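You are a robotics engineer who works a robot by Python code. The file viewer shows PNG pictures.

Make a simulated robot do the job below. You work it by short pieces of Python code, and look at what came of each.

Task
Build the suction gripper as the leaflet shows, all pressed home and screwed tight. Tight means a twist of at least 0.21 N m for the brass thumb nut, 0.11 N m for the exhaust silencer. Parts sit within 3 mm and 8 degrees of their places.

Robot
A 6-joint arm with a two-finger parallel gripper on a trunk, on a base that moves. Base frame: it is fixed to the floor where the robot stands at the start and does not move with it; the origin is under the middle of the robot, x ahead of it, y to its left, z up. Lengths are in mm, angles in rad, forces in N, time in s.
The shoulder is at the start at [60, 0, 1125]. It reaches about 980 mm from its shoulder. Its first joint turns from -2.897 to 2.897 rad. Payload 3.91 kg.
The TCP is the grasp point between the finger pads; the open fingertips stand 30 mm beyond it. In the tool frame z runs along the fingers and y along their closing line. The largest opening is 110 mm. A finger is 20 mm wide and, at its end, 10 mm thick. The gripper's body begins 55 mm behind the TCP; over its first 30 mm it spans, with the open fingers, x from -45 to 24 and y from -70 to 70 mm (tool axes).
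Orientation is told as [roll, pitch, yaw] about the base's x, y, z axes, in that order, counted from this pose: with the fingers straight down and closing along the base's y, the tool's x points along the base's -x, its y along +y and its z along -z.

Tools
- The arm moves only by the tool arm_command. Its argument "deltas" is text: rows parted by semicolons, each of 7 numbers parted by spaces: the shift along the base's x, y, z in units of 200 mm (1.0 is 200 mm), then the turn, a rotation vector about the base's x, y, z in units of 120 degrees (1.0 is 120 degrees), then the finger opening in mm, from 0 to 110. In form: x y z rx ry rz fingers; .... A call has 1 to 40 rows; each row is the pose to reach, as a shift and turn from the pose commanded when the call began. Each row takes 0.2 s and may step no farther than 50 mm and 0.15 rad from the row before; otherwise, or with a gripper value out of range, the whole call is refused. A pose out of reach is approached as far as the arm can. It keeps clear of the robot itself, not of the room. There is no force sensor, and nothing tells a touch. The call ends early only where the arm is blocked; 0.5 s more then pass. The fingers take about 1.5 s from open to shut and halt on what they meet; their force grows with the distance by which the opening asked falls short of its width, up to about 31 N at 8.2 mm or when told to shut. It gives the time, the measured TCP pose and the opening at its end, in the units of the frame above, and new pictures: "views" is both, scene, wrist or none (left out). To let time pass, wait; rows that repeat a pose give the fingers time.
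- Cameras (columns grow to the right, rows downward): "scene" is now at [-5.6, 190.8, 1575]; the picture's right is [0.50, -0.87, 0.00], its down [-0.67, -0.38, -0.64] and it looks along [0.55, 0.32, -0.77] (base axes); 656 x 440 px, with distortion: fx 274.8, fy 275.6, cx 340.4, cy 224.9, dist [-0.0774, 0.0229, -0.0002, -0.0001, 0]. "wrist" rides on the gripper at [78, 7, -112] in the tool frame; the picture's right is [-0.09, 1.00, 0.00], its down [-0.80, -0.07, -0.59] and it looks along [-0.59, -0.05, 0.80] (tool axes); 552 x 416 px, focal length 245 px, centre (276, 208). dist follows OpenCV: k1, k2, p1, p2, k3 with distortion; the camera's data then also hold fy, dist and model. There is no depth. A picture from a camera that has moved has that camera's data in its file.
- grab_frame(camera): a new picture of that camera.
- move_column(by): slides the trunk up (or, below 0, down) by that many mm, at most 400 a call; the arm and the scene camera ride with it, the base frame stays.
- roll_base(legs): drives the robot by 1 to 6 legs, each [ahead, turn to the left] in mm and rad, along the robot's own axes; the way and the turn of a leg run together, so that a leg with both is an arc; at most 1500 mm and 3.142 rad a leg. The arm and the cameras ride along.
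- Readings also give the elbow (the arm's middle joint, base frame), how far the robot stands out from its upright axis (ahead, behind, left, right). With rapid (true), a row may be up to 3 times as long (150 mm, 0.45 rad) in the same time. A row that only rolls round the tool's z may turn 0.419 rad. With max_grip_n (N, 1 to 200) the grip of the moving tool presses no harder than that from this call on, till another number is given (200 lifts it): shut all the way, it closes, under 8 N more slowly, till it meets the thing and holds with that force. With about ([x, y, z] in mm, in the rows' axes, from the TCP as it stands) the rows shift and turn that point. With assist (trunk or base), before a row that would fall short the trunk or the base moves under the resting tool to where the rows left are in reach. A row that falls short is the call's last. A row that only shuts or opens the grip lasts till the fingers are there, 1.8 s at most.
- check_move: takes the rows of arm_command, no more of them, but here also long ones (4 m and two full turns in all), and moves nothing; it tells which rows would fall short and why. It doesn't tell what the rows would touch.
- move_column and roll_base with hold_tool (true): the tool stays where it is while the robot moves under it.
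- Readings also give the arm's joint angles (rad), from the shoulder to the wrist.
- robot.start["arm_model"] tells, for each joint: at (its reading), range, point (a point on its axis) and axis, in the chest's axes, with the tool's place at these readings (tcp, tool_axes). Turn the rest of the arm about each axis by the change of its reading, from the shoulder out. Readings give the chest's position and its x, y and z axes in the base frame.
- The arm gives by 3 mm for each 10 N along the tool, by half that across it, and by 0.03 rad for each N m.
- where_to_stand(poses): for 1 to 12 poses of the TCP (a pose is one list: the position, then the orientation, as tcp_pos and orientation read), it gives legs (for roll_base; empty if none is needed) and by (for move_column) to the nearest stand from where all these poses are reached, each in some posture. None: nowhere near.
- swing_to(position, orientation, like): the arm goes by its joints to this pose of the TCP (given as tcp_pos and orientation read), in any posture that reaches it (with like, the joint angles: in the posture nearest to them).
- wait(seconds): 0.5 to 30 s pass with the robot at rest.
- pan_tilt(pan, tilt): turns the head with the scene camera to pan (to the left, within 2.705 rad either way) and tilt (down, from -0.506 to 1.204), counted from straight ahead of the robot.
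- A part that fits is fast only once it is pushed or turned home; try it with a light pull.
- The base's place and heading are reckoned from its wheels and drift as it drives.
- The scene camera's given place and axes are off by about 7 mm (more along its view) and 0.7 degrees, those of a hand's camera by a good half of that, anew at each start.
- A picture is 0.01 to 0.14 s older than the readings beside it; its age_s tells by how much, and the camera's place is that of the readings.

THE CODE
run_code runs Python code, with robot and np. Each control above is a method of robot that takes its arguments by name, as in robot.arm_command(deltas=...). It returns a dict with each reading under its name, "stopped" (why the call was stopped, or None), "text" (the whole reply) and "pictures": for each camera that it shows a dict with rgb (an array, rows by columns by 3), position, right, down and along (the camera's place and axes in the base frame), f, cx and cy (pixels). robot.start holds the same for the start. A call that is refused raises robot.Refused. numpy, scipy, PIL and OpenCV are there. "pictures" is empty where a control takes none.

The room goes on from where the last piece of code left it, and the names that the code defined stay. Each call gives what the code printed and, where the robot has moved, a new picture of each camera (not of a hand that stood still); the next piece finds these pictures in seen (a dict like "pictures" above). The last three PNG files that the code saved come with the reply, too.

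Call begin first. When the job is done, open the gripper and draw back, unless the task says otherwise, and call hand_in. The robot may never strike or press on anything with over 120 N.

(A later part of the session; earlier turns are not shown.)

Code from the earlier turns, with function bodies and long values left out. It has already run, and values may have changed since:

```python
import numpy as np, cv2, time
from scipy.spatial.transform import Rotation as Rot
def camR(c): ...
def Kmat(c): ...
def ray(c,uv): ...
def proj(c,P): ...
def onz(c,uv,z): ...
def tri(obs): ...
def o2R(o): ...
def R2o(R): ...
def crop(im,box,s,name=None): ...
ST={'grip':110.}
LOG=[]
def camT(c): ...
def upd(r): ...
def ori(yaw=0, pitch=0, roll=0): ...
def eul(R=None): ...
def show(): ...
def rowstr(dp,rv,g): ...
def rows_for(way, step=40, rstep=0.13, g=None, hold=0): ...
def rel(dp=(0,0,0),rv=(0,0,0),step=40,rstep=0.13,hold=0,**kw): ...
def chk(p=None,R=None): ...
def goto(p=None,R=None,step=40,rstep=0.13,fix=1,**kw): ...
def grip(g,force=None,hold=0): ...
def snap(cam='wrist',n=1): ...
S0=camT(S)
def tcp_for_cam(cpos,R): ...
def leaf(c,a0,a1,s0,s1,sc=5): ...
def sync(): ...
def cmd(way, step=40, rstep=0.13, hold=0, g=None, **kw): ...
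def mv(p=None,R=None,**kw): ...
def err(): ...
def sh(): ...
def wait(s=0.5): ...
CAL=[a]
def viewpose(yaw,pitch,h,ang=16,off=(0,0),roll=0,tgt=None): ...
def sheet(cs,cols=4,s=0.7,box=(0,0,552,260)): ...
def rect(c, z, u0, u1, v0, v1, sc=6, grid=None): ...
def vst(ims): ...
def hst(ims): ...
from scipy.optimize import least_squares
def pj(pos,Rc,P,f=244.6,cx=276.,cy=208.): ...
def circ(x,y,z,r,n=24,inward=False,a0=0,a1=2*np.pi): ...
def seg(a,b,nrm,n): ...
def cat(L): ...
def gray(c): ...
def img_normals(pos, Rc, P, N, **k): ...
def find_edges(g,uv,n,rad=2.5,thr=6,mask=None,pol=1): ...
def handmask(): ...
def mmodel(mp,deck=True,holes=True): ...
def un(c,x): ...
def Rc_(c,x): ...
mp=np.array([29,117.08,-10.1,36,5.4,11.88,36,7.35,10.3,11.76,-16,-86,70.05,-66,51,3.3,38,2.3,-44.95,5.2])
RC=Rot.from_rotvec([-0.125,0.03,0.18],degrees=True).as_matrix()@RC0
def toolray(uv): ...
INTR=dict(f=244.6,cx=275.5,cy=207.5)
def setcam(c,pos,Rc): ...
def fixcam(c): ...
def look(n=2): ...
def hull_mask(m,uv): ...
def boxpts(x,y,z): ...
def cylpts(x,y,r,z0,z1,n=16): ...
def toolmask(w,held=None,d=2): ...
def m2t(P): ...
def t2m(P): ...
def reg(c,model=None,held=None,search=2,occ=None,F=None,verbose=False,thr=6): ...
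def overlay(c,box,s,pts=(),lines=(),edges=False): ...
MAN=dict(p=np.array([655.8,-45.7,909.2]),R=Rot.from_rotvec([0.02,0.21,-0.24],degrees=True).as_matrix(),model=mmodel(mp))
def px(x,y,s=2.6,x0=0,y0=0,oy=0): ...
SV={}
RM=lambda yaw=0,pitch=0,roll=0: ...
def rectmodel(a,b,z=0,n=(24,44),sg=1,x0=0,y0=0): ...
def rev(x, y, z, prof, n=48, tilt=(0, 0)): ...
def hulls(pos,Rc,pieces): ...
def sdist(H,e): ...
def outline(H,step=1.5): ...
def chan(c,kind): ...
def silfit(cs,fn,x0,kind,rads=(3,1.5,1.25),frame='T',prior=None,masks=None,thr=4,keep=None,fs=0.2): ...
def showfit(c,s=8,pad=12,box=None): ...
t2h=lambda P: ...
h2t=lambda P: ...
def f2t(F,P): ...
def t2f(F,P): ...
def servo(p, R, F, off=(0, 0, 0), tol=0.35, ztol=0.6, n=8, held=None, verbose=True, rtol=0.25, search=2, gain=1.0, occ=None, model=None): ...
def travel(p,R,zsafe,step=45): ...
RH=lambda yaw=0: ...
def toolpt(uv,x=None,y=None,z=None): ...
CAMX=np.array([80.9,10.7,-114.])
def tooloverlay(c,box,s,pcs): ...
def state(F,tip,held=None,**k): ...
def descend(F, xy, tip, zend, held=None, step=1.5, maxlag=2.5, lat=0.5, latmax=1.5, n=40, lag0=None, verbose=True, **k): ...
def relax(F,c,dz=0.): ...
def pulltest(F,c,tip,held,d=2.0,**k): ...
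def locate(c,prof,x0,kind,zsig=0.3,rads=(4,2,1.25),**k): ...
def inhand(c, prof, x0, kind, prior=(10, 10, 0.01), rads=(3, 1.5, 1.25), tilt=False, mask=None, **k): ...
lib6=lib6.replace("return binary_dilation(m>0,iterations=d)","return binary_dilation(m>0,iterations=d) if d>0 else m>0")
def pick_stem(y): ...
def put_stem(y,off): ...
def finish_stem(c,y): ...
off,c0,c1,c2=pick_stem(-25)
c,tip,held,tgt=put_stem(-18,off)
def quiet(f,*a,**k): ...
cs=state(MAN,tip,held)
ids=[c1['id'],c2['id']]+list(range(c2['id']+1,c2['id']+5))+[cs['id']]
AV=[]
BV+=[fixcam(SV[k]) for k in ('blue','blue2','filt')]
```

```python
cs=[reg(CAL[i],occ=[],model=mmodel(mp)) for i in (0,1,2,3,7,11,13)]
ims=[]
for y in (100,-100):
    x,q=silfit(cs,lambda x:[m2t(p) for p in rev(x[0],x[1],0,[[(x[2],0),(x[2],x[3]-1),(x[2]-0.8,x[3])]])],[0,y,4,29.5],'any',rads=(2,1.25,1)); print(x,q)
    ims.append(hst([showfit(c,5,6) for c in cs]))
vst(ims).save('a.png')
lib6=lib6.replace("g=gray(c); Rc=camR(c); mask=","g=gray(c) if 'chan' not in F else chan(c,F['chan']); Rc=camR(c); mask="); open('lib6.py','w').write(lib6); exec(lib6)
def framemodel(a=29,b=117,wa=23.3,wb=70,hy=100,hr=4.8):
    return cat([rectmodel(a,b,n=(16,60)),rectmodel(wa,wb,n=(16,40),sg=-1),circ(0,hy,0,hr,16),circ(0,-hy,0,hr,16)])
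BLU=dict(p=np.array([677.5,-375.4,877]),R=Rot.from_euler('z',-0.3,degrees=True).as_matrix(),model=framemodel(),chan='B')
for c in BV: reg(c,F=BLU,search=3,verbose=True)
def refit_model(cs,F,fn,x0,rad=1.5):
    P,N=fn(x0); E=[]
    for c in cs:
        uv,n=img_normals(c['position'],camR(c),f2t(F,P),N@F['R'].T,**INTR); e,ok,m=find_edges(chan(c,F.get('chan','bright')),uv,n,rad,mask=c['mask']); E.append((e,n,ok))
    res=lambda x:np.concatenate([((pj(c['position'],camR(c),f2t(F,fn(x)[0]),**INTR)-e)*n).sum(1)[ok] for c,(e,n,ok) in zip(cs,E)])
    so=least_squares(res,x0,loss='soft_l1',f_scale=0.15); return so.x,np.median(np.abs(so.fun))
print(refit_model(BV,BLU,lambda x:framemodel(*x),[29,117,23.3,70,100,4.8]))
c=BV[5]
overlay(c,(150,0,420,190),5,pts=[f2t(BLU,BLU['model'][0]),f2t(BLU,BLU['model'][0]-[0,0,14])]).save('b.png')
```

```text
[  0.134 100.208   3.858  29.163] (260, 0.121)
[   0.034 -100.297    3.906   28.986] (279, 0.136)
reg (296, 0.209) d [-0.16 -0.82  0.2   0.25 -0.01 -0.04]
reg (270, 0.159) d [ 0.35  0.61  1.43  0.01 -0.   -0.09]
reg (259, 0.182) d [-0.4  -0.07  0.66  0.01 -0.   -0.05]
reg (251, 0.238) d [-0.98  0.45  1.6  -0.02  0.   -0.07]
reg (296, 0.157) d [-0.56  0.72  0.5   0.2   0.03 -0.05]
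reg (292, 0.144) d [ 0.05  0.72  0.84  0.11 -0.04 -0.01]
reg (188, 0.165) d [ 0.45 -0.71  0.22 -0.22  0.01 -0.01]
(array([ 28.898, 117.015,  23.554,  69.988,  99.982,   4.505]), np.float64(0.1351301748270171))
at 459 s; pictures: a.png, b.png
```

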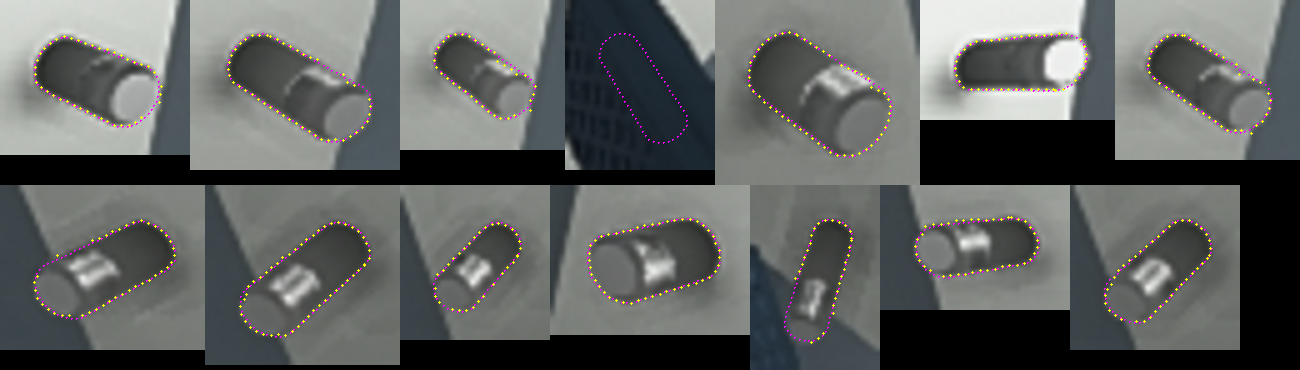

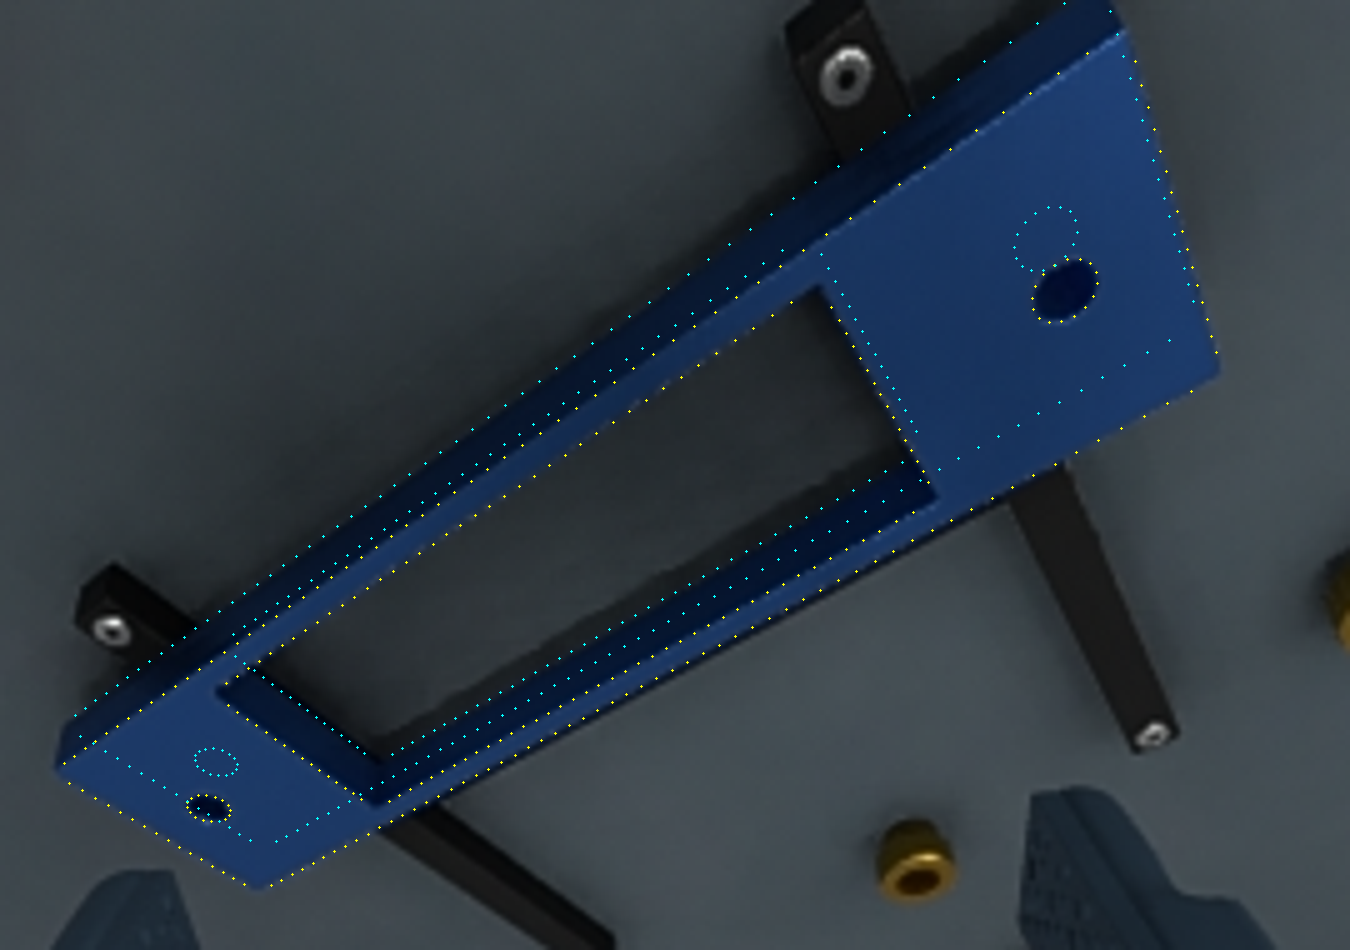

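```python
BLU['model']=framemodel(28.9,117,23.55,70,100,4.5); BLU['p'][2]=876.3
MAN['occ'][0]=cylpts(0,100,5,0,31); MAN['occ'][1]=cylpts(0,-100,5,0,31)
grip(72)
RB=BLU['R']@ori(90)
mv(f2t(BLU,[0,0,60]),RB,hold=1)
c=servo(f2t(BLU,[0,0,55]),RB,BLU,search=4,tol=0.8,ztol=1.5,rtol=0.2)
mv(ST['cp']-[0,0,33],step=12,hold=2)
c=servo(f2t(BLU,[0,0,20.5]),RB,BLU,tol=0.5,ztol=0.8,verbose=2,rtol=0.25)
overlay(c,(120,0,440,250),4,edges=True).save('a.png')
```

```text
servo 2 e [-0.45  0.06  0.52] ang 0.22 (194, 0.143)
  e [ 0.08 -0.05 -0.8 ] 0.22 (141, 0.193)
  e [-0.02  0.13 -0.73] 0.25 (146, 0.185)
servo 1 e [-0.02  0.13 -0.73] ang 0.25 (146, 0.185)
at 465 s; pictures: scene, wrist, a.png
```

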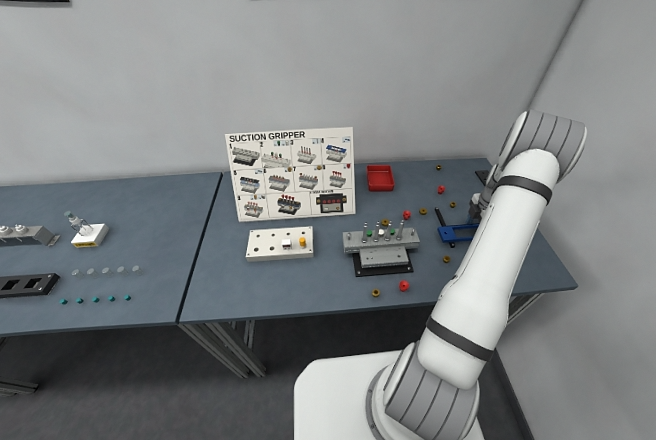

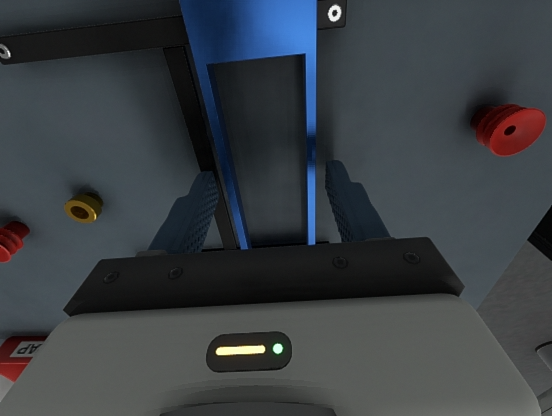

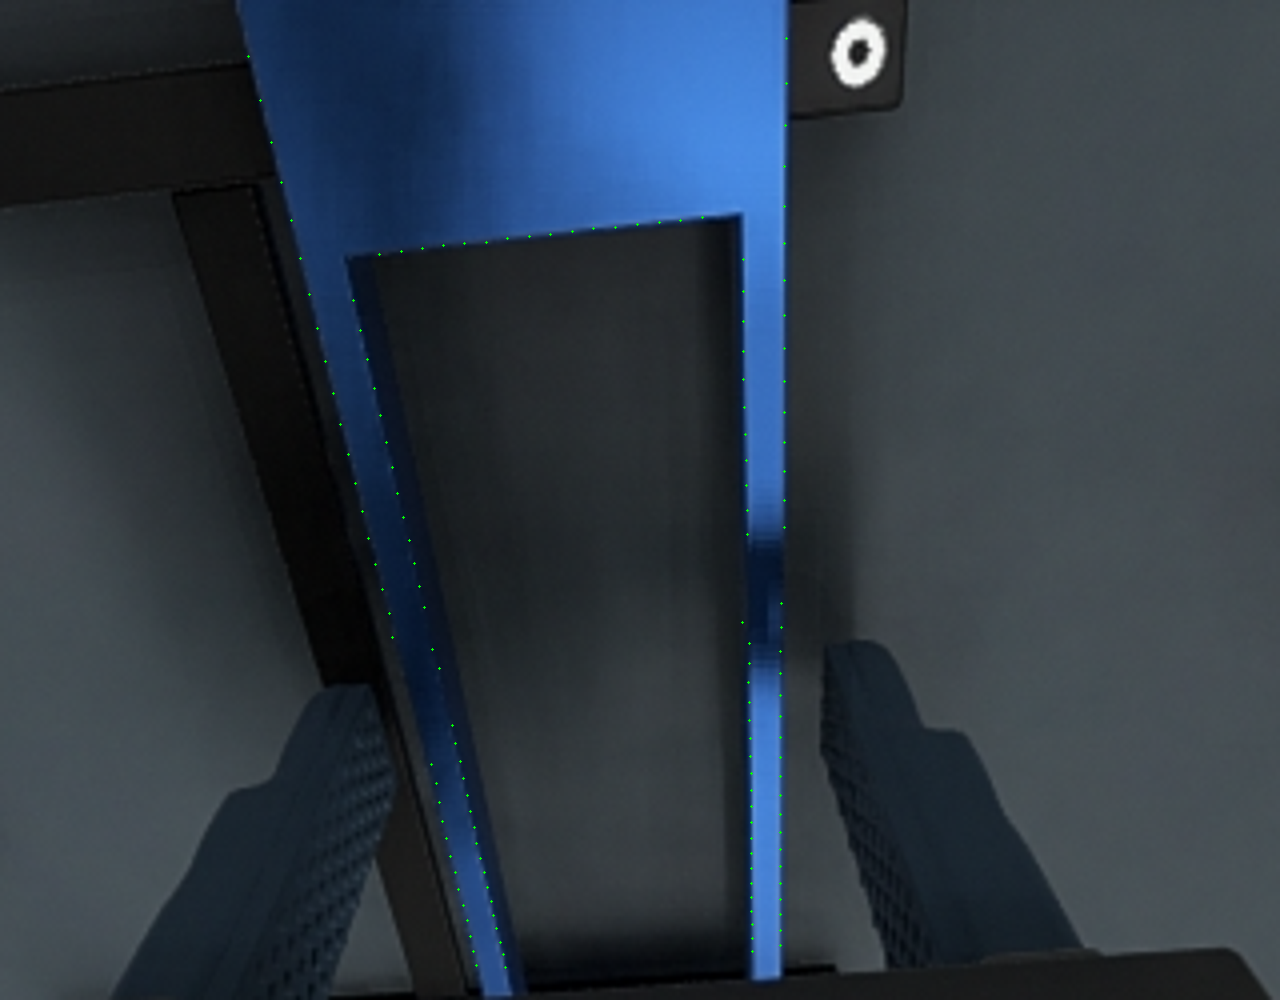

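```python
def regheld(c,model,p0,R0_,kind,rads=(2.5,1.5,1.25),prior=(3,3,3,0.02,0.02,0.02),thr=5,mask=None):
    # pose (p,R) of a held flat part in the tool frame
    P,N=model; g=chan(c,kind); mask=toolmask(c['w'],d=2) if mask is None else mask
    def pose(x): return p0+x[:3],Rot.from_rotvec(x[3:]).as_matrix()@R0_
    def cam(x): p,R=pose(x); return R.T@(CAMX-p),R.T@RC
    x=np.zeros(6)
    for rad in rads:
        uv,n=img_normals(*cam(x),P,N,**INTR); e,ok,m=find_edges(g,uv,n,rad,thr,mask)
        res=lambda x:np.r_[((pj(*cam(x),P,**INTR)-e)*n).sum(1)[ok],0.2*x/np.array(prior)]
        so=least_squares(res,x,loss='soft_l1',f_scale=0.15,x_scale=[1,1,1,.004,.004,.004]); x=so.x
    c['e']=e[ok]; p,R=pose(x)
    print('held p',p.round(2),'rot',np.degrees(x[3:]).round(2),ok.sum(),np.median(np.abs(so.fun)).round(3)); return p,R
RTH=ori(90).T
regheld(c,BLU['model'],np.array([0,0,21.]),RTH,'B')
grip(0,hold=2); print(ST['w'])
c1=look(2); regheld(c1,BLU['model'],np.array([0,0,21.]),RTH,'B')
mv(ST['cp']+[0,0,15],step=5); mv(ST['cp']+[0,0,45],step=15,hold=2)
c2=look(3); hp,hR=regheld(c2,BLU['model'],np.array([0,0,21.]),RTH,'B'); print(ST['w'])
overlay(c2,(120,0,440,250),4,edges=True).save('a.png')
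```

```text
held p [-0.08  0.44 21.63] rot [4.42 0.34 0.04] 146 0.16
57.6
held p [-0.14  0.18 20.9 ] rot [ 4.89  0.34 -0.3 ] 123 0.1
held p [-0.05  0.29 20.84] rot [ 5.91  0.16 -0.3 ] 107 0.173
57.6
at 469 s; pictures: scene, wrist, a.png
```

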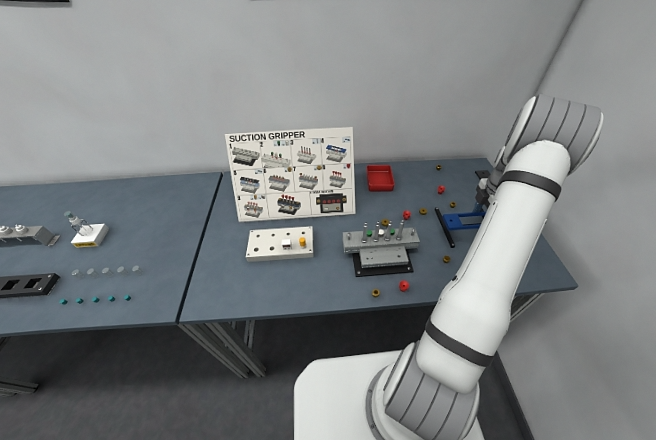

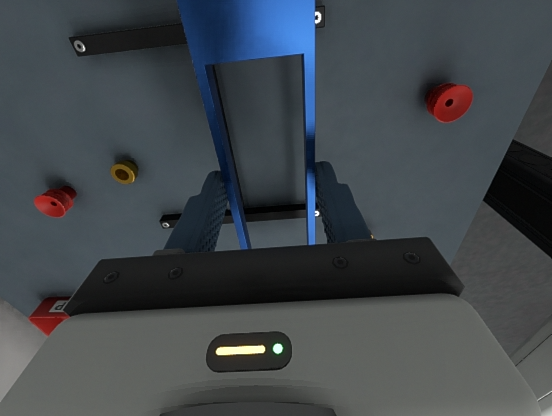

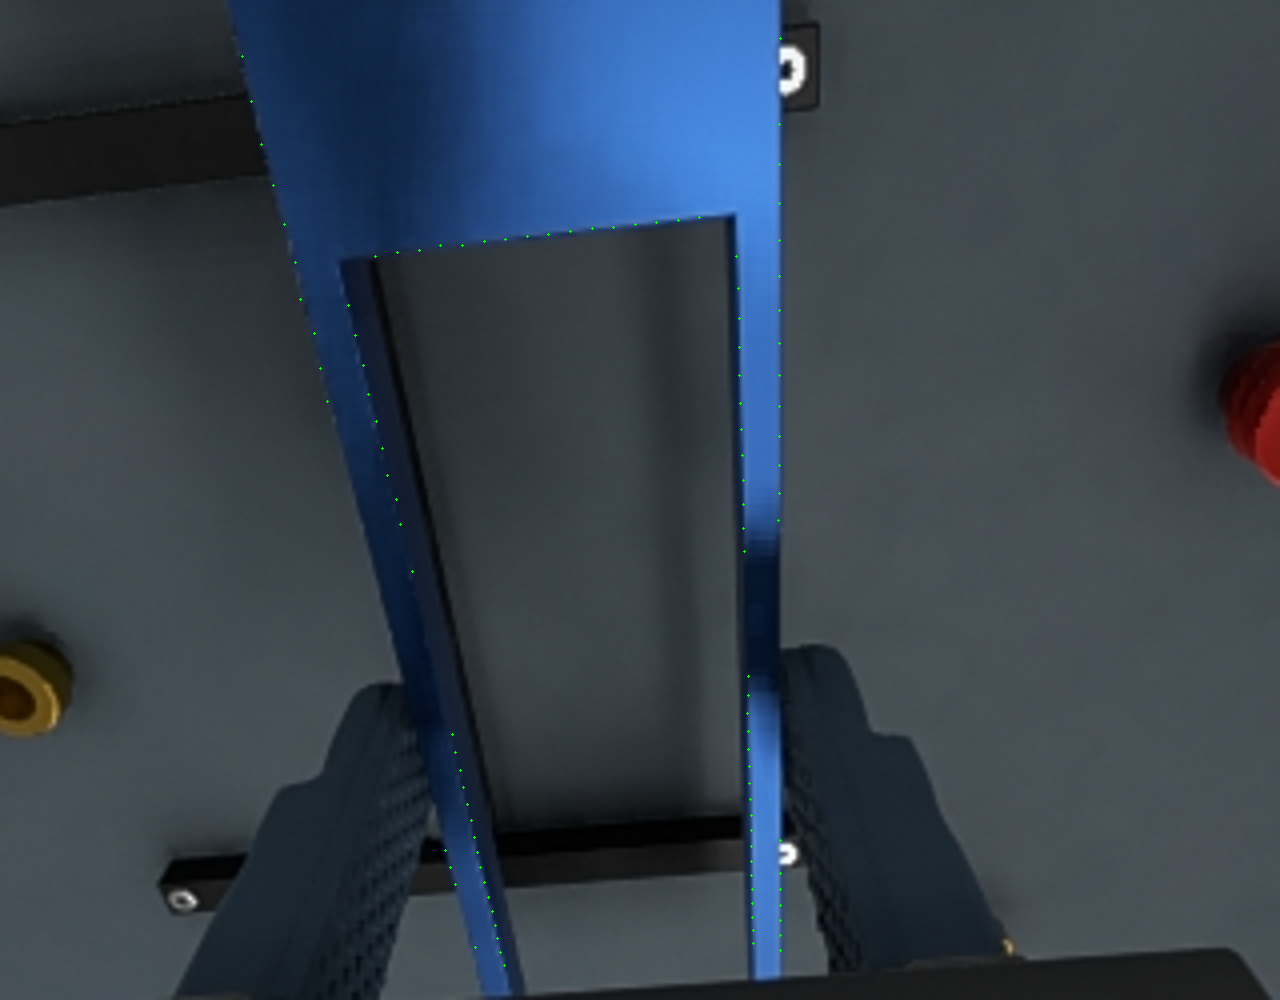

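```python
PR=(3,3,3,0.0005,0.02,0.02)
for k in (c1,c2): hp,hR=regheld(k,BLU['model'],np.array([0,0,21.]),RTH,'B',prior=PR)
def deckmodel():
    z=-16
    L=[seg((-86,-67,z),(-86,67,z),(1,0,0),60),seg((-83,70.05,z),(-34,70.05,z),(0,-1,0),24),seg((-83,-70.05,z),(-34,-70.05,z),(0,1,0),24)]
    L+=[circ(-66,51,z,3.3,14),circ(-66,38,z,2.3,10),circ(-66,-44.95,z,5.2,20)]
    return cat(L)
DECK=deckmodel()
tip=hp+hR@[0,0,-14]; Rt=MAN['R']@hR.T
held=[boxpts((-118,100),(-30,30),(20,36))]
travel(m2t([0,0,100])-Rt@tip,Rt,1055)
c=servo(m2t([0,0,97]),Rt,MAN,off=tip,held=held,search=4,tol=1,ztol=1.5,model=DECK,verbose=2,rtol=0.25)
a1=overlay(c,(120,0,552,250),3,edges=True)
mv(ST['cp']-[0,0,30],step=10,hold=2)
c=servo(m2t([0,0,66]),Rt,MAN,off=tip,held=held,tol=1,ztol=1.5,model=DECK,rtol=0.25)
mv(ST['cp']-[0,0,30],step=10,hold=2)
c=servo(m2t([0,0,35]),Rt,MAN,off=tip,held=held,tol=0.5,ztol=1,model=DECK,rtol=0.25,verbose=2)
vst([a1,overlay(c,(120,0,552,250),3,edges=True)]).save('a.png')
def partpose(c,hp,hR):
    p=t2m(c['vp']+c['vR']@hp); R=MAN['R'].T@c['vR']@hR; return p,R
def holes(c,hp,hR,th):
    p,R=partpose(c,hp,hR); return np.array([p+R@[0,y,-th] for y in (100,-100)])-[[0,100,0],[0,-100,0]]
print(holes(c,hp,hR,14)); regheld(c,BLU['model'],np.array([0,0,21.]),RTH,'blue',prior=PR)
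```

```text
held p [-0.11 -0.19 20.36] rot [ 0.01  0.22 -0.35] 126 0.178
held p [-0.02 -0.14 20.41] rot [ 0.    0.17 -0.39] 105 0.183
  e [-0.41 -3.37 -2.61] 0.27 (120, 0.147)
  e [ 0.87  0.7  -0.14] 0.22 (113, 0.159)
  e [ 0.57  0.68 -0.15] 0.23 (113, 0.145)
servo 2 e [ 0.57  0.68 -0.15] ang 0.23 (113, 0.145)
servo 2 e [-0.16 -0.23  0.46] ang 0.39 (113, 0.115)
  e [-0.09  0.4  -1.83] 0.47 (100, 0.105)
  e [ 0.3  -1.36  0.19] 0.31 (101, 0.101)
servo: arm does not follow, contact? [-0.72  4.11  0.46]
servo 1 e [ 0.3  -1.36  0.19] ang 0.31 (101, 0.101)
[[-0.602  1.362 35.238]
 [-0.001  1.365 34.377]]
held p [-0.09 -0.22 20.93] rot [ 0.    0.18 -0.31] 132 0.099
at 479 s; pictures: scene, wrist, a.png
```

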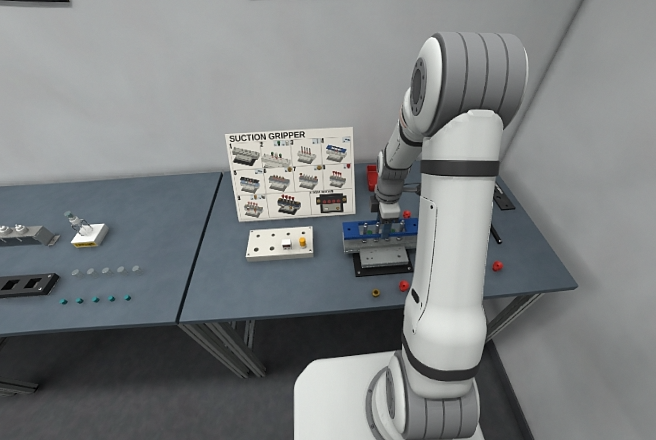

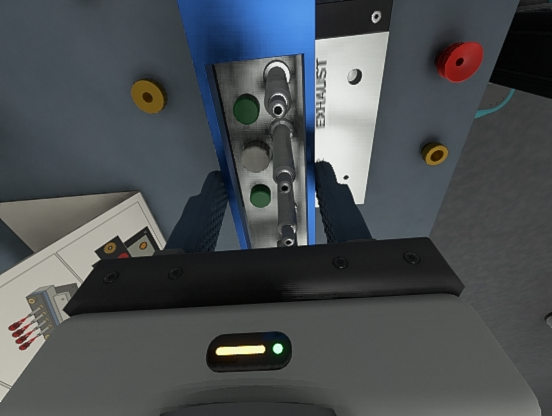

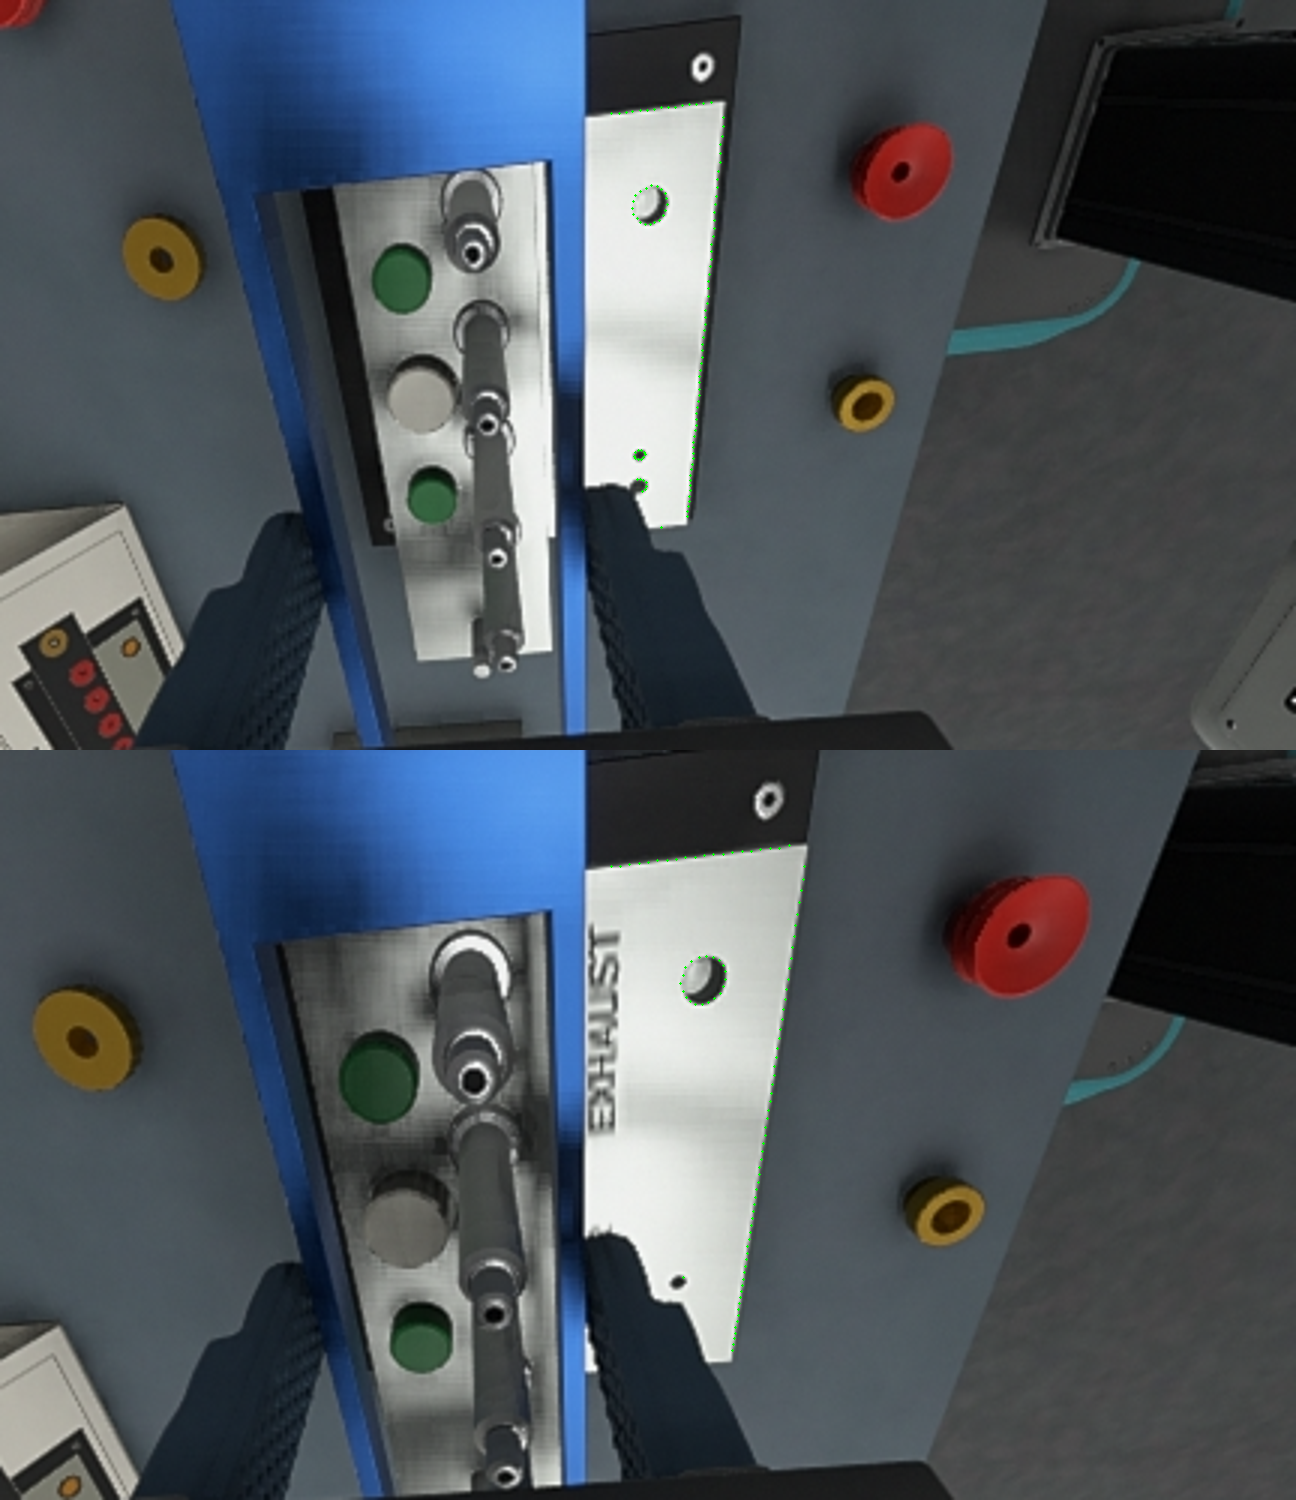

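```python
hp=np.array([-0.06,-0.2,20.8]); hR=Rot.from_rotvec([0,0.18,-0.33],degrees=True).as_matrix()@RTH
tip=hp+hR@[0,0,-14]
def align2(hp,hR,th,z,held,model,n=12,tol=0.35,goal=np.zeros((2,2)),occ=None):
    acc=np.zeros(3)
    for i in range(n+1):
        c=reg(look(1),held=held,model=model,occ=occ); h=holes(c,hp,hR,th); h[:,:2]-=goal; m=h.mean(0); yaw=(h[0,0]-h[1,0])/200
        print('  holes',h.round(2).ravel(),'lag',(c['vp']-c['cp']).round(1),c['fit'])
        if (np.hypot(h[:,0],h[:,1]).max()<tol and abs(m[2]-z)<1.2) or i==n: break
        d=np.r_[-m[:2]*0.7,(z-m[2])*0.7 if abs(m[2]-z)>0.7 else 0]; acc+=d
        if np.abs(acc).max()>4.5: print('align2: does not follow'); break
        mv(ST['cp']+MAN['R']@d,Rot.from_euler('z',0.8*yaw if abs(yaw)>0.001 else 0).as_matrix()@ST['cR'],hold=2)
    print('align2',i,h.round(2).ravel())
    return c
c=align2(hp,hR,14,33,held,DECK)
c=descend(MAN,[0,0],tip,18,held,maxlag=2.5,model=DECK,step=1.2); print(holes(c,hp,hR,14))
regheld(c,BLU['model'],np.array([0,0,21.]),RTH,'blue',prior=PR);
```

```text
holes [-0.45  1.41 34.83 -0.05  1.41 34.  ] lag [-1.3  2.5  1.8] (101, 0.101)
  holes [ 0.08 -0.37 35.05  0.58 -0.36 34.24] lag [-0.9  1.7  3.1] (100, 0.097)
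  holes [-0.82 -0.21 33.66 -0.25 -0.21 33.12] lag [-1.6  1.7  3. ] (100, 0.106)
  holes [ 0.6  -0.36 33.17 -0.8  -0.36 32.31] lag [-1.6  1.3  2.3] (100, 0.107)
  holes [-0.08 -0.27 32.87  0.4  -0.26 32.28] lag [-1.4  1.2  2.1] (100, 0.118)
  holes [-0.08 -0.27 32.84  0.39 -0.27 32.26] lag [-1.3  1.   2.1] (100, 0.119)
  holes [ 1.02 -0.12 32.28 -0.11 -0.12 31.99] lag [-0.8  1.   1.7] (101, 0.116)
  holes [-0.39 -0.16 32.58  0.06 -0.16 32.07] lag [-1.1  0.9  1.3] (100, 0.1)
  holes [-0.9  -0.03 33.25 -0.39 -0.03 32.71] lag [-1.7  0.9  1.9] (100, 0.099)
  holes [ 0.53 -0.13 33.18  0.97 -0.13 32.54] lag [-0.7  0.8  1.8] (101, 0.095)
  holes [ 0.62 -0.01 32.97 -0.67 -0.   32.41] lag [-1.   0.8  1.7] (100, 0.095)
  holes [-0.04  1.08 32.75  0.51  1.08 32.2 ] lag [-0.7  1.9  1.4] (101, 0.092)
  holes [-0.1   0.14 33.86  0.4   0.14 33.43] lag [-0.6  1.7  2.6] (100, 0.102)
align2 12 [-0.1   0.14 33.86  0.4   0.14 33.43]
  tip [ 0.15  0.14 33.63] give [0. 0. 0.] w 57.6 100
  tip [ 0.46  0.18 32.49] give [0.38 0.11 0.06] w 57.6 101
  tip [-0.58  0.16 30.89] give [-0.42  0.18 -0.34] w 57.6 100
  tip [-0.29  0.15 29.83] give [-0.42  0.25 -0.2 ] w 57.6 100
  tip [ 0.36 -0.84 28.54] give [ 0.08 -0.67 -0.29] w 57.6 101
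  tip [ 0.8  -1.   27.55] give [ 0.71 -1.24 -0.08] w 57.6 101
  tip [-0.06 -0.81 26.04] give [ 0.25 -1.55 -0.39] w 57.6 101
  tip [-0.5   0.19 24.85] give [-0.22 -0.95 -0.39] w 57.6 101
  tip [-0.27  0.16 23.78] give [-0.25 -0.89 -0.25] w 57.6 101
  tip [ 0.93  0.16 23.58] give [ 0.82 -0.81  0.74] w 57.6 102
  tip [ 0.29  0.18 22.65] give [ 0.65 -0.71  1.01] w 57.6 101
  tip [ 0.05  0.17 20.86] give [ 0.55 -0.63  0.42] w 57.6 101
  tip [ 0.3  -0.89 20.72] give [ 0.83 -1.6   1.49] w 57.6 101
  tip [ 0.32 -0.89 19.08] give [ 1.   -2.05  1.05] w 57.6 102
  tip [ 0.55 -0.9  18.  ] give [ 1.39 -2.5   1.16] w 57.6 102
descend reached tip [ 0.55 -0.9  18.  ] give [ 1.39 -2.5   1.16]
[[ 0.298 -0.898 18.286]
 [ 0.806 -0.897 17.711]]
held p [-0.06 -0.2  20.88] rot [ 0.    0.29 -0.3 ] 134 0.102
at 498 s; pictures: scene, wrist
```

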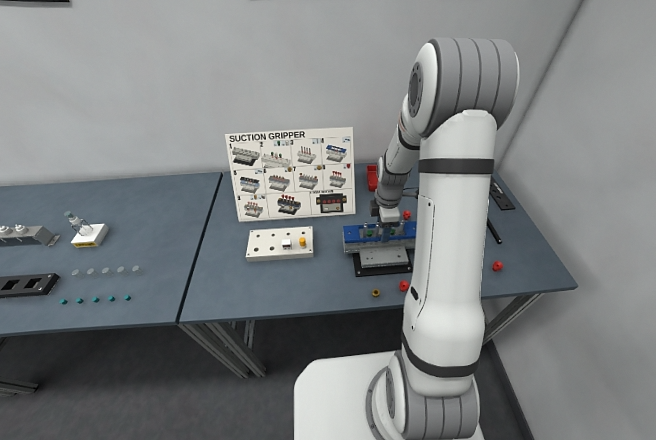

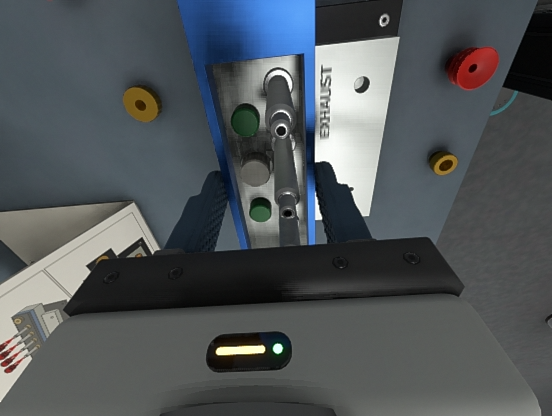

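```python
c=descend(MAN,[0,0],tip,-1.5,held,maxlag=4,model=DECK,step=1.8,lag0=c['lag0'],lat=0.4); print(holes(c,hp,hR,14))
hp2,hR2=regheld(c,BLU['model'],np.array([0,0,21.]),RTH,'blue',prior=PR); print(holes(c,hp2,hR2,14))
crop(snap('scene',3),(330,200,430,280),10,'a.png')
```

```text
tip [ 0.55 -0.9  18.01] give [ 1.39 -2.5   1.17] w 57.6 102
  tip [ 0.17  0.08 15.96] give [ 1.23 -1.88  0.92] w 57.6 102
  tip [-0.13 -0.18 13.83] give [ 1.   -2.11  0.59] w 57.6 102
  tip [ 0.05  0.01 11.9 ] give [ 1.13 -1.99  0.47] w 57.6 102
  tip [0.23 0.09 9.99] give [ 1.32 -1.91  0.35] w 57.6 102
  tip [0.25 0.09 8.18] give [ 1.44 -1.87  0.34] w 57.6 102
  tip [0.23 0.09 6.68] give [ 1.52 -1.84  0.65] w 57.6 102
  tip [ 0.1  -0.01  3.78] give [ 1.48 -1.9  -0.46] w 57.6 103
  tip [ 0.06 -0.17  3.04] give [ 1.49 -2.06  0.61] w 57.6 103
  tip [-0.13 -0.25  1.44] give [ 1.32 -2.21  0.81] w 57.6 103
  tip [-0.15 -0.22  1.36] give [ 1.24 -2.28  2.53] w 57.6 103
  tip [-0.12 -0.21  1.27] give [ 1.22 -2.36  4.24] w 57.6 103
descend contact tip [-0.12 -0.21  1.27] give [ 1.22 -2.36  4.24]
[[-0.22  -0.206  1.294]
 [-0.014 -0.206  1.253]]
held p [-0.01 -0.25 20.75] rot [ 0.    0.46 -0.27] 138 0.098
[[-0.065 -0.324  0.852]
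 [-0.075 -0.322  1.786]]
at 506 s; pictures: scene, wrist, a.png
```

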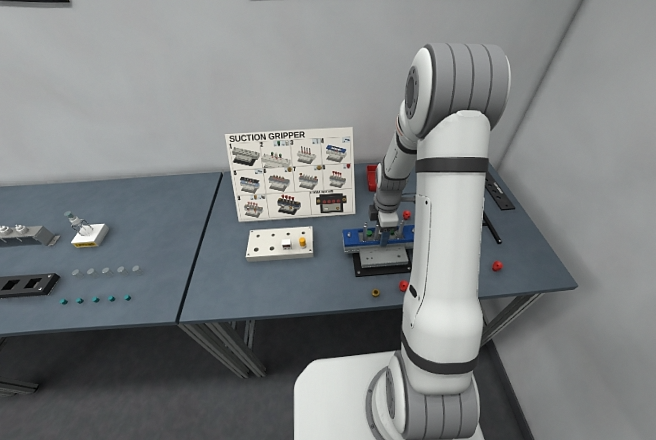

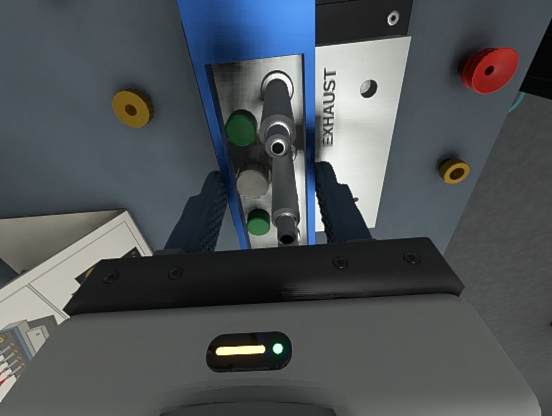

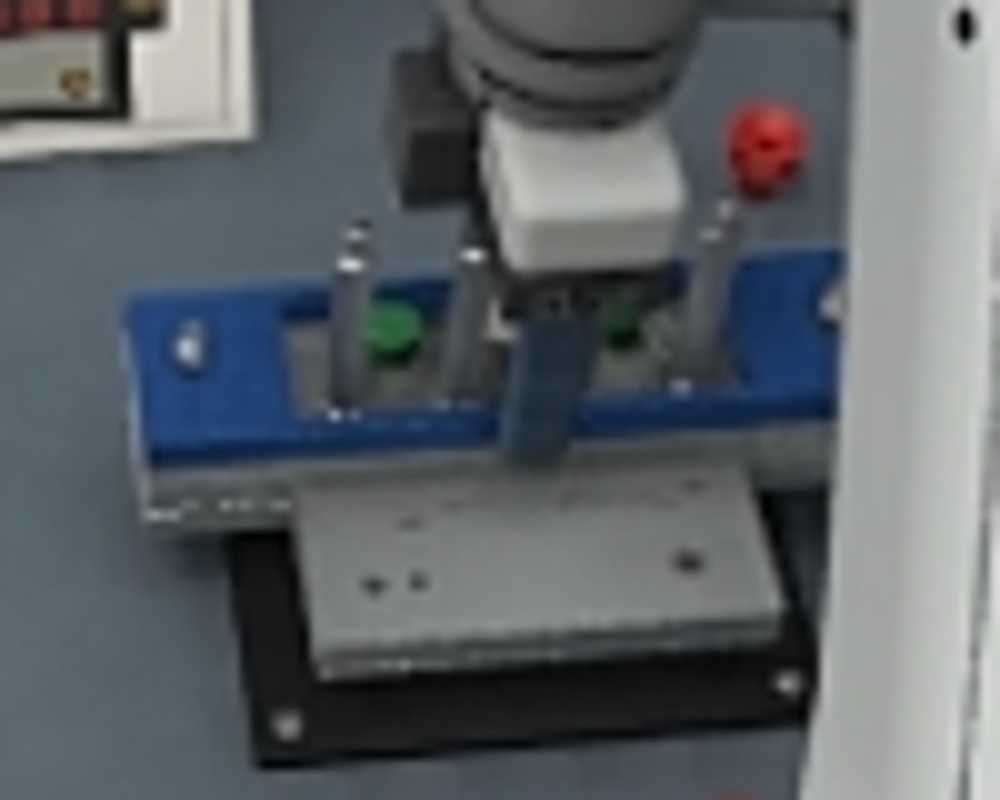

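```python
relax(MAN,c,-0.5); grip(75,hold=1); mv(ST['cp']+[0,0,100],step=15,hold=1); grip(110)
AV2=[]
def sidemodel():
    # deck + lower front edge features that stay visible
    return DECK
for args in [(45,10,280,14),(0,0,270,10),(0,35,260,14)]:
    p,R=viewpose(*args,tgt=m2t([-20,0,10])); print(t2m(p).round())
    mv(p,R,hold=2); AV2.append(reg(look(3),search=4,verbose=True,model=DECK))
def flatfit(cs,model,kind,x0,occ=None):
    P,N=model; x=np.array(x0,float)
    def tr(x): R=Rot.from_rotvec(x[3:]).as_matrix(); return m2t(P@R.T+x[:3]),N@R.T@MAN['R'].T
    for rad in (2.5,1.25):
        E=[]
        for c in cs:
            uv,n=img_normals(c['position'],camR(c),*tr(x),**INTR); e,ok,m=find_edges(chan(c,kind),uv,n,rad,mask=c['mask']); E.append((e,n,ok))
        res=lambda x:np.concatenate([((pj(c['position'],camR(c),tr(x)[0],**INTR)-e)*n).sum(1)[ok] for c,(e,n,ok) in zip(cs,E)])
        so=least_squares(res,x,loss='soft_l1',f_scale=0.15,x_scale=[1,1,1,.01,.01,.01]); x=so.x
    print('flat',x[:3].round(2),np.degrees(x[3:]).round(2),len(so.fun),np.median(np.abs(so.fun)).round(3)); return x
x=flatfit(AV2,BLU['model'],'blue',[0,0,14.5,0,0,0])
vst([overlay(c,(110,20,440,220),4,pts=[m2t(rectmodel(29,117)[0]),m2t(rectmodel(29,117,x[2])[0])]) for c in AV2[1:]]).save('a.png')
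```

```text
[-28. -17. 169.]
reg (140, 0.063) d [-1.04  0.07  0.39 -0.02  0.    0.01]
[ 11.  -7. 164.]
reg (138, 0.113) d [-0.5  -0.36  0.07  0.01  0.01 -0.03]
[-89.  -7. 133.]
!! t: 516.3
tcp_pos: [482.6, 335.7, 1051.1]
orientation: [0.0, -0.508, 0.693]
grip_width: 109.4
joint angles: [0.168, 0.061, 0.0, 2.512, 0.881, 0.101, -1.019]
elbow: [208.4, 150.7, 1522.5]
out of reach, approached as far as the arm can: row 5 (row 5: the arm can't take that pose from this posture; short by 17.0 mm and 0.105 rad)
joints allow a turn about the tool's z of: [4.189, -2.094]
trunk travel left (down, up): [-550.0, 60.0]
robot x, y, heading: [105.4, 85.6, 0.704]
stands out: [474.0, 260.0, 263.0, 263.0]
chest position: [105.2, 82.1, 1123.5]
chest axes: [[0.7633, 0.646, -0.0002], [-0.646, 0.7633, 0.0], [0.0002, 0.0001, 1.0]]
head pan, tilt: [-0.099, 0.85]
reg (152, 0.128) d [-0.62 -0.25 -0.24  0.01 -0.01  0.01]
flat [-0.78 -0.29 13.72] [-0.02 -0.43  0.01] 569 0.109
at 516 s; pictures: scene, wrist, a.png
```

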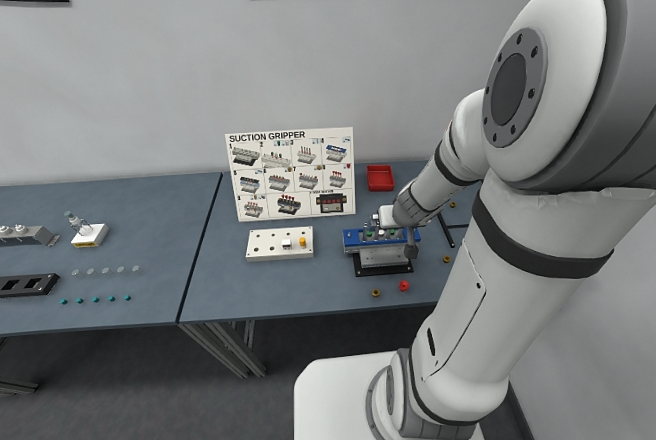

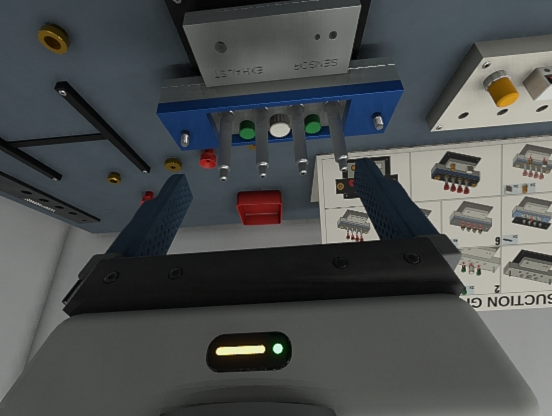

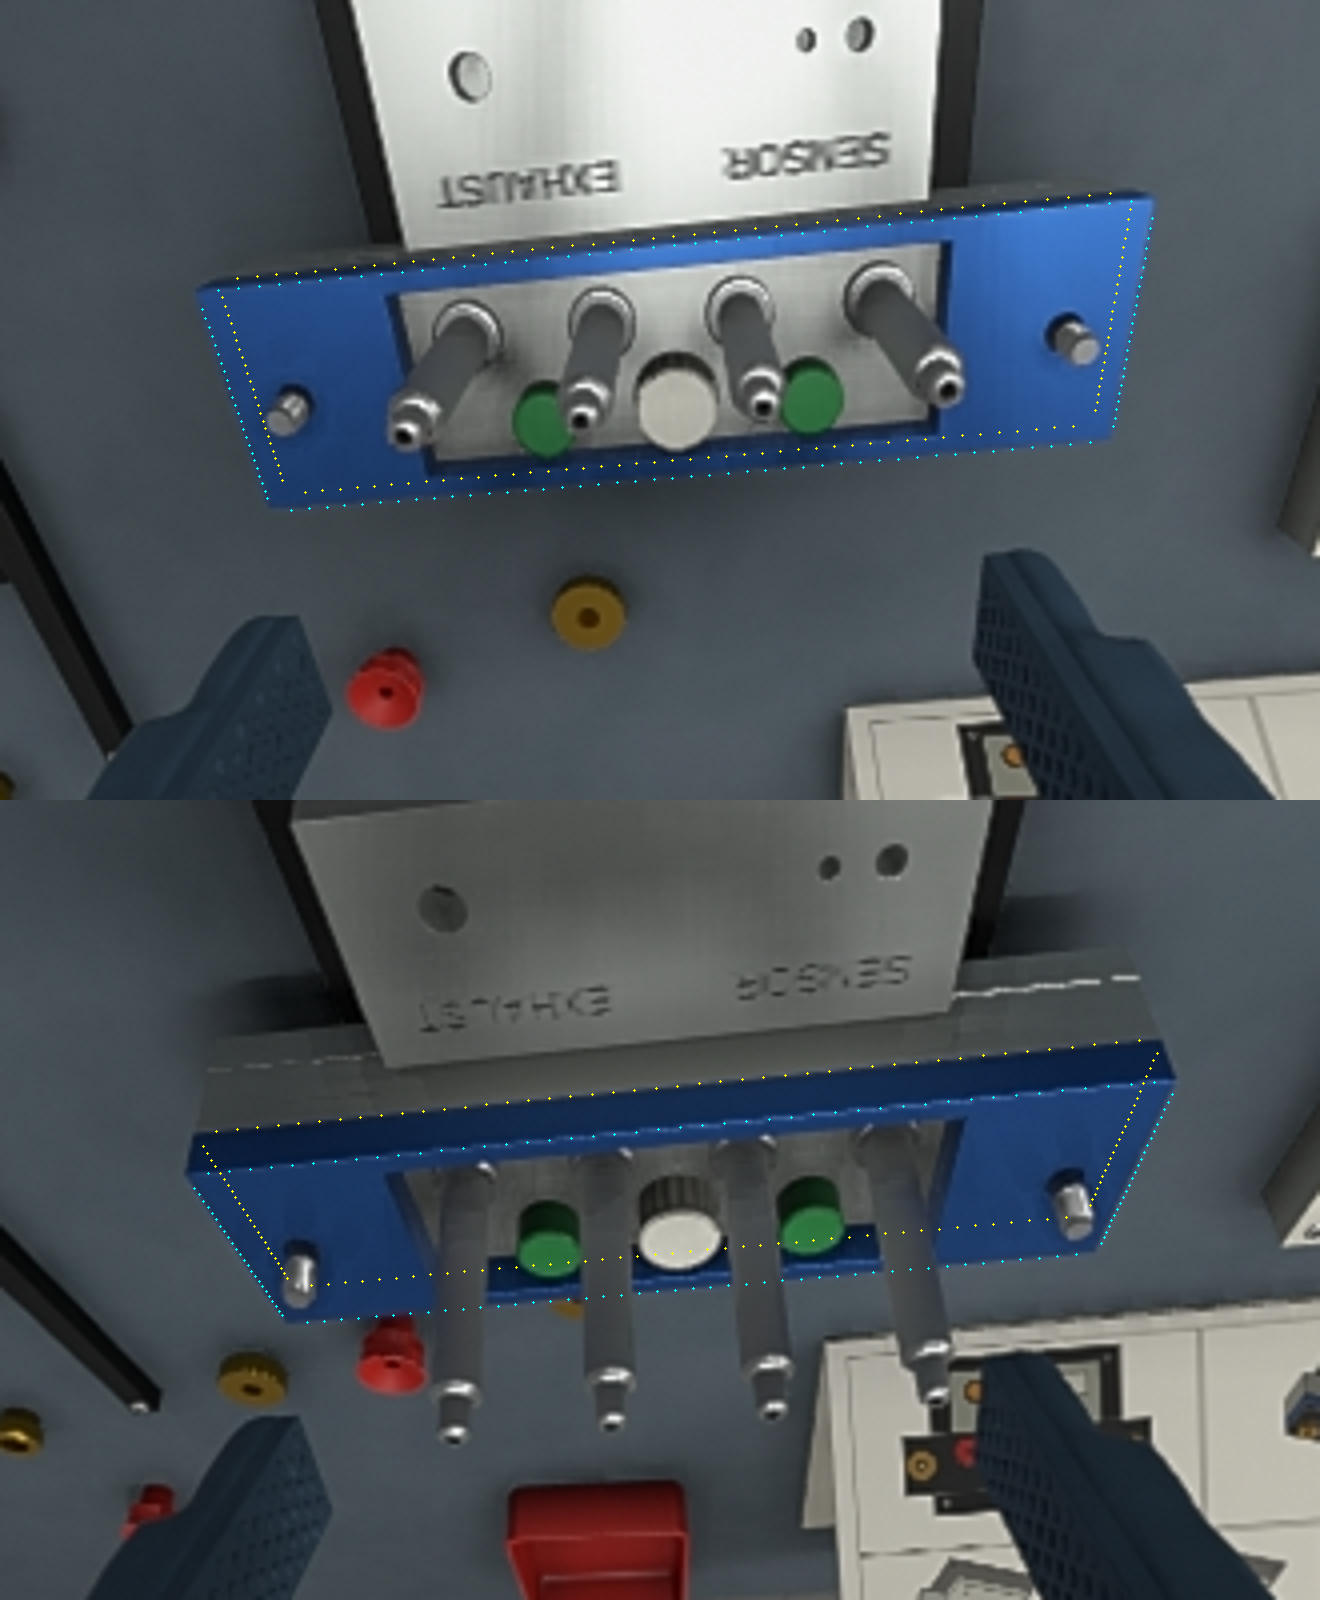

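```python
def safe(p,R):
    t=chk(p,R)['text']
    if 'every row' not in t: raise RuntimeError(t)
mv([620,-45,1100],ori(0,5),hold=1); sh()
mv([600,-45,1100],ori(0,0),hold=2); sh()
RV=[]
for p,R in [([520,-60,1120],ori(120,10)),([560,60,1080],ori(150,25))]:
    try: safe(p,R)
    except Exception as e: print(e); continue
    mv(p,R,hold=2); sh(); RV.append(look(2))
vst([crop(c,(0,0,552,260),2.5) for c in RV]).save('a.png')
for uv in [(490,345),(510,385)]: print('wall foot',onz(S0,uv,0))
print('leg foot',onz(S0,(455,329),0), onz(S0,(262,366),0))
```

```text
t 517.8 p [ 620.2  -44.3 1100.4] ypr [-0.23  4.98 -0.29] w 109.4 err [ 0.18  0.65  0.4  -0.29  0.02 -0.25]
t 518.7 p [ 597.6  -42.8 1099.3] ypr [-0.11  0.23 -0.06] w 109.4 err [-2.39  2.2  -0.7  -0.06 -0.23 -0.11]
t 522.7 p [ 518.9  -58.6 1118.6] ypr [120.09  10.2   -0.11] w 109.4 err [-1.07  1.43 -1.4   0.23  0.    0.07]
t 524.7 p [ 558.9   61.2 1080.3] ypr [150.01  25.27   0.  ] w 109.4 err [-1.07  1.18  0.3   0.13  0.23  0.01]
wall foot [ 392.201 -750.402    0.   ]
wall foot [ 184.848 -755.608   -0.   ]
leg foot [ 516.134 -591.719    0.   ] [513.358 503.108   0.   ]
at 525 s; pictures: scene, wrist, a.png
```

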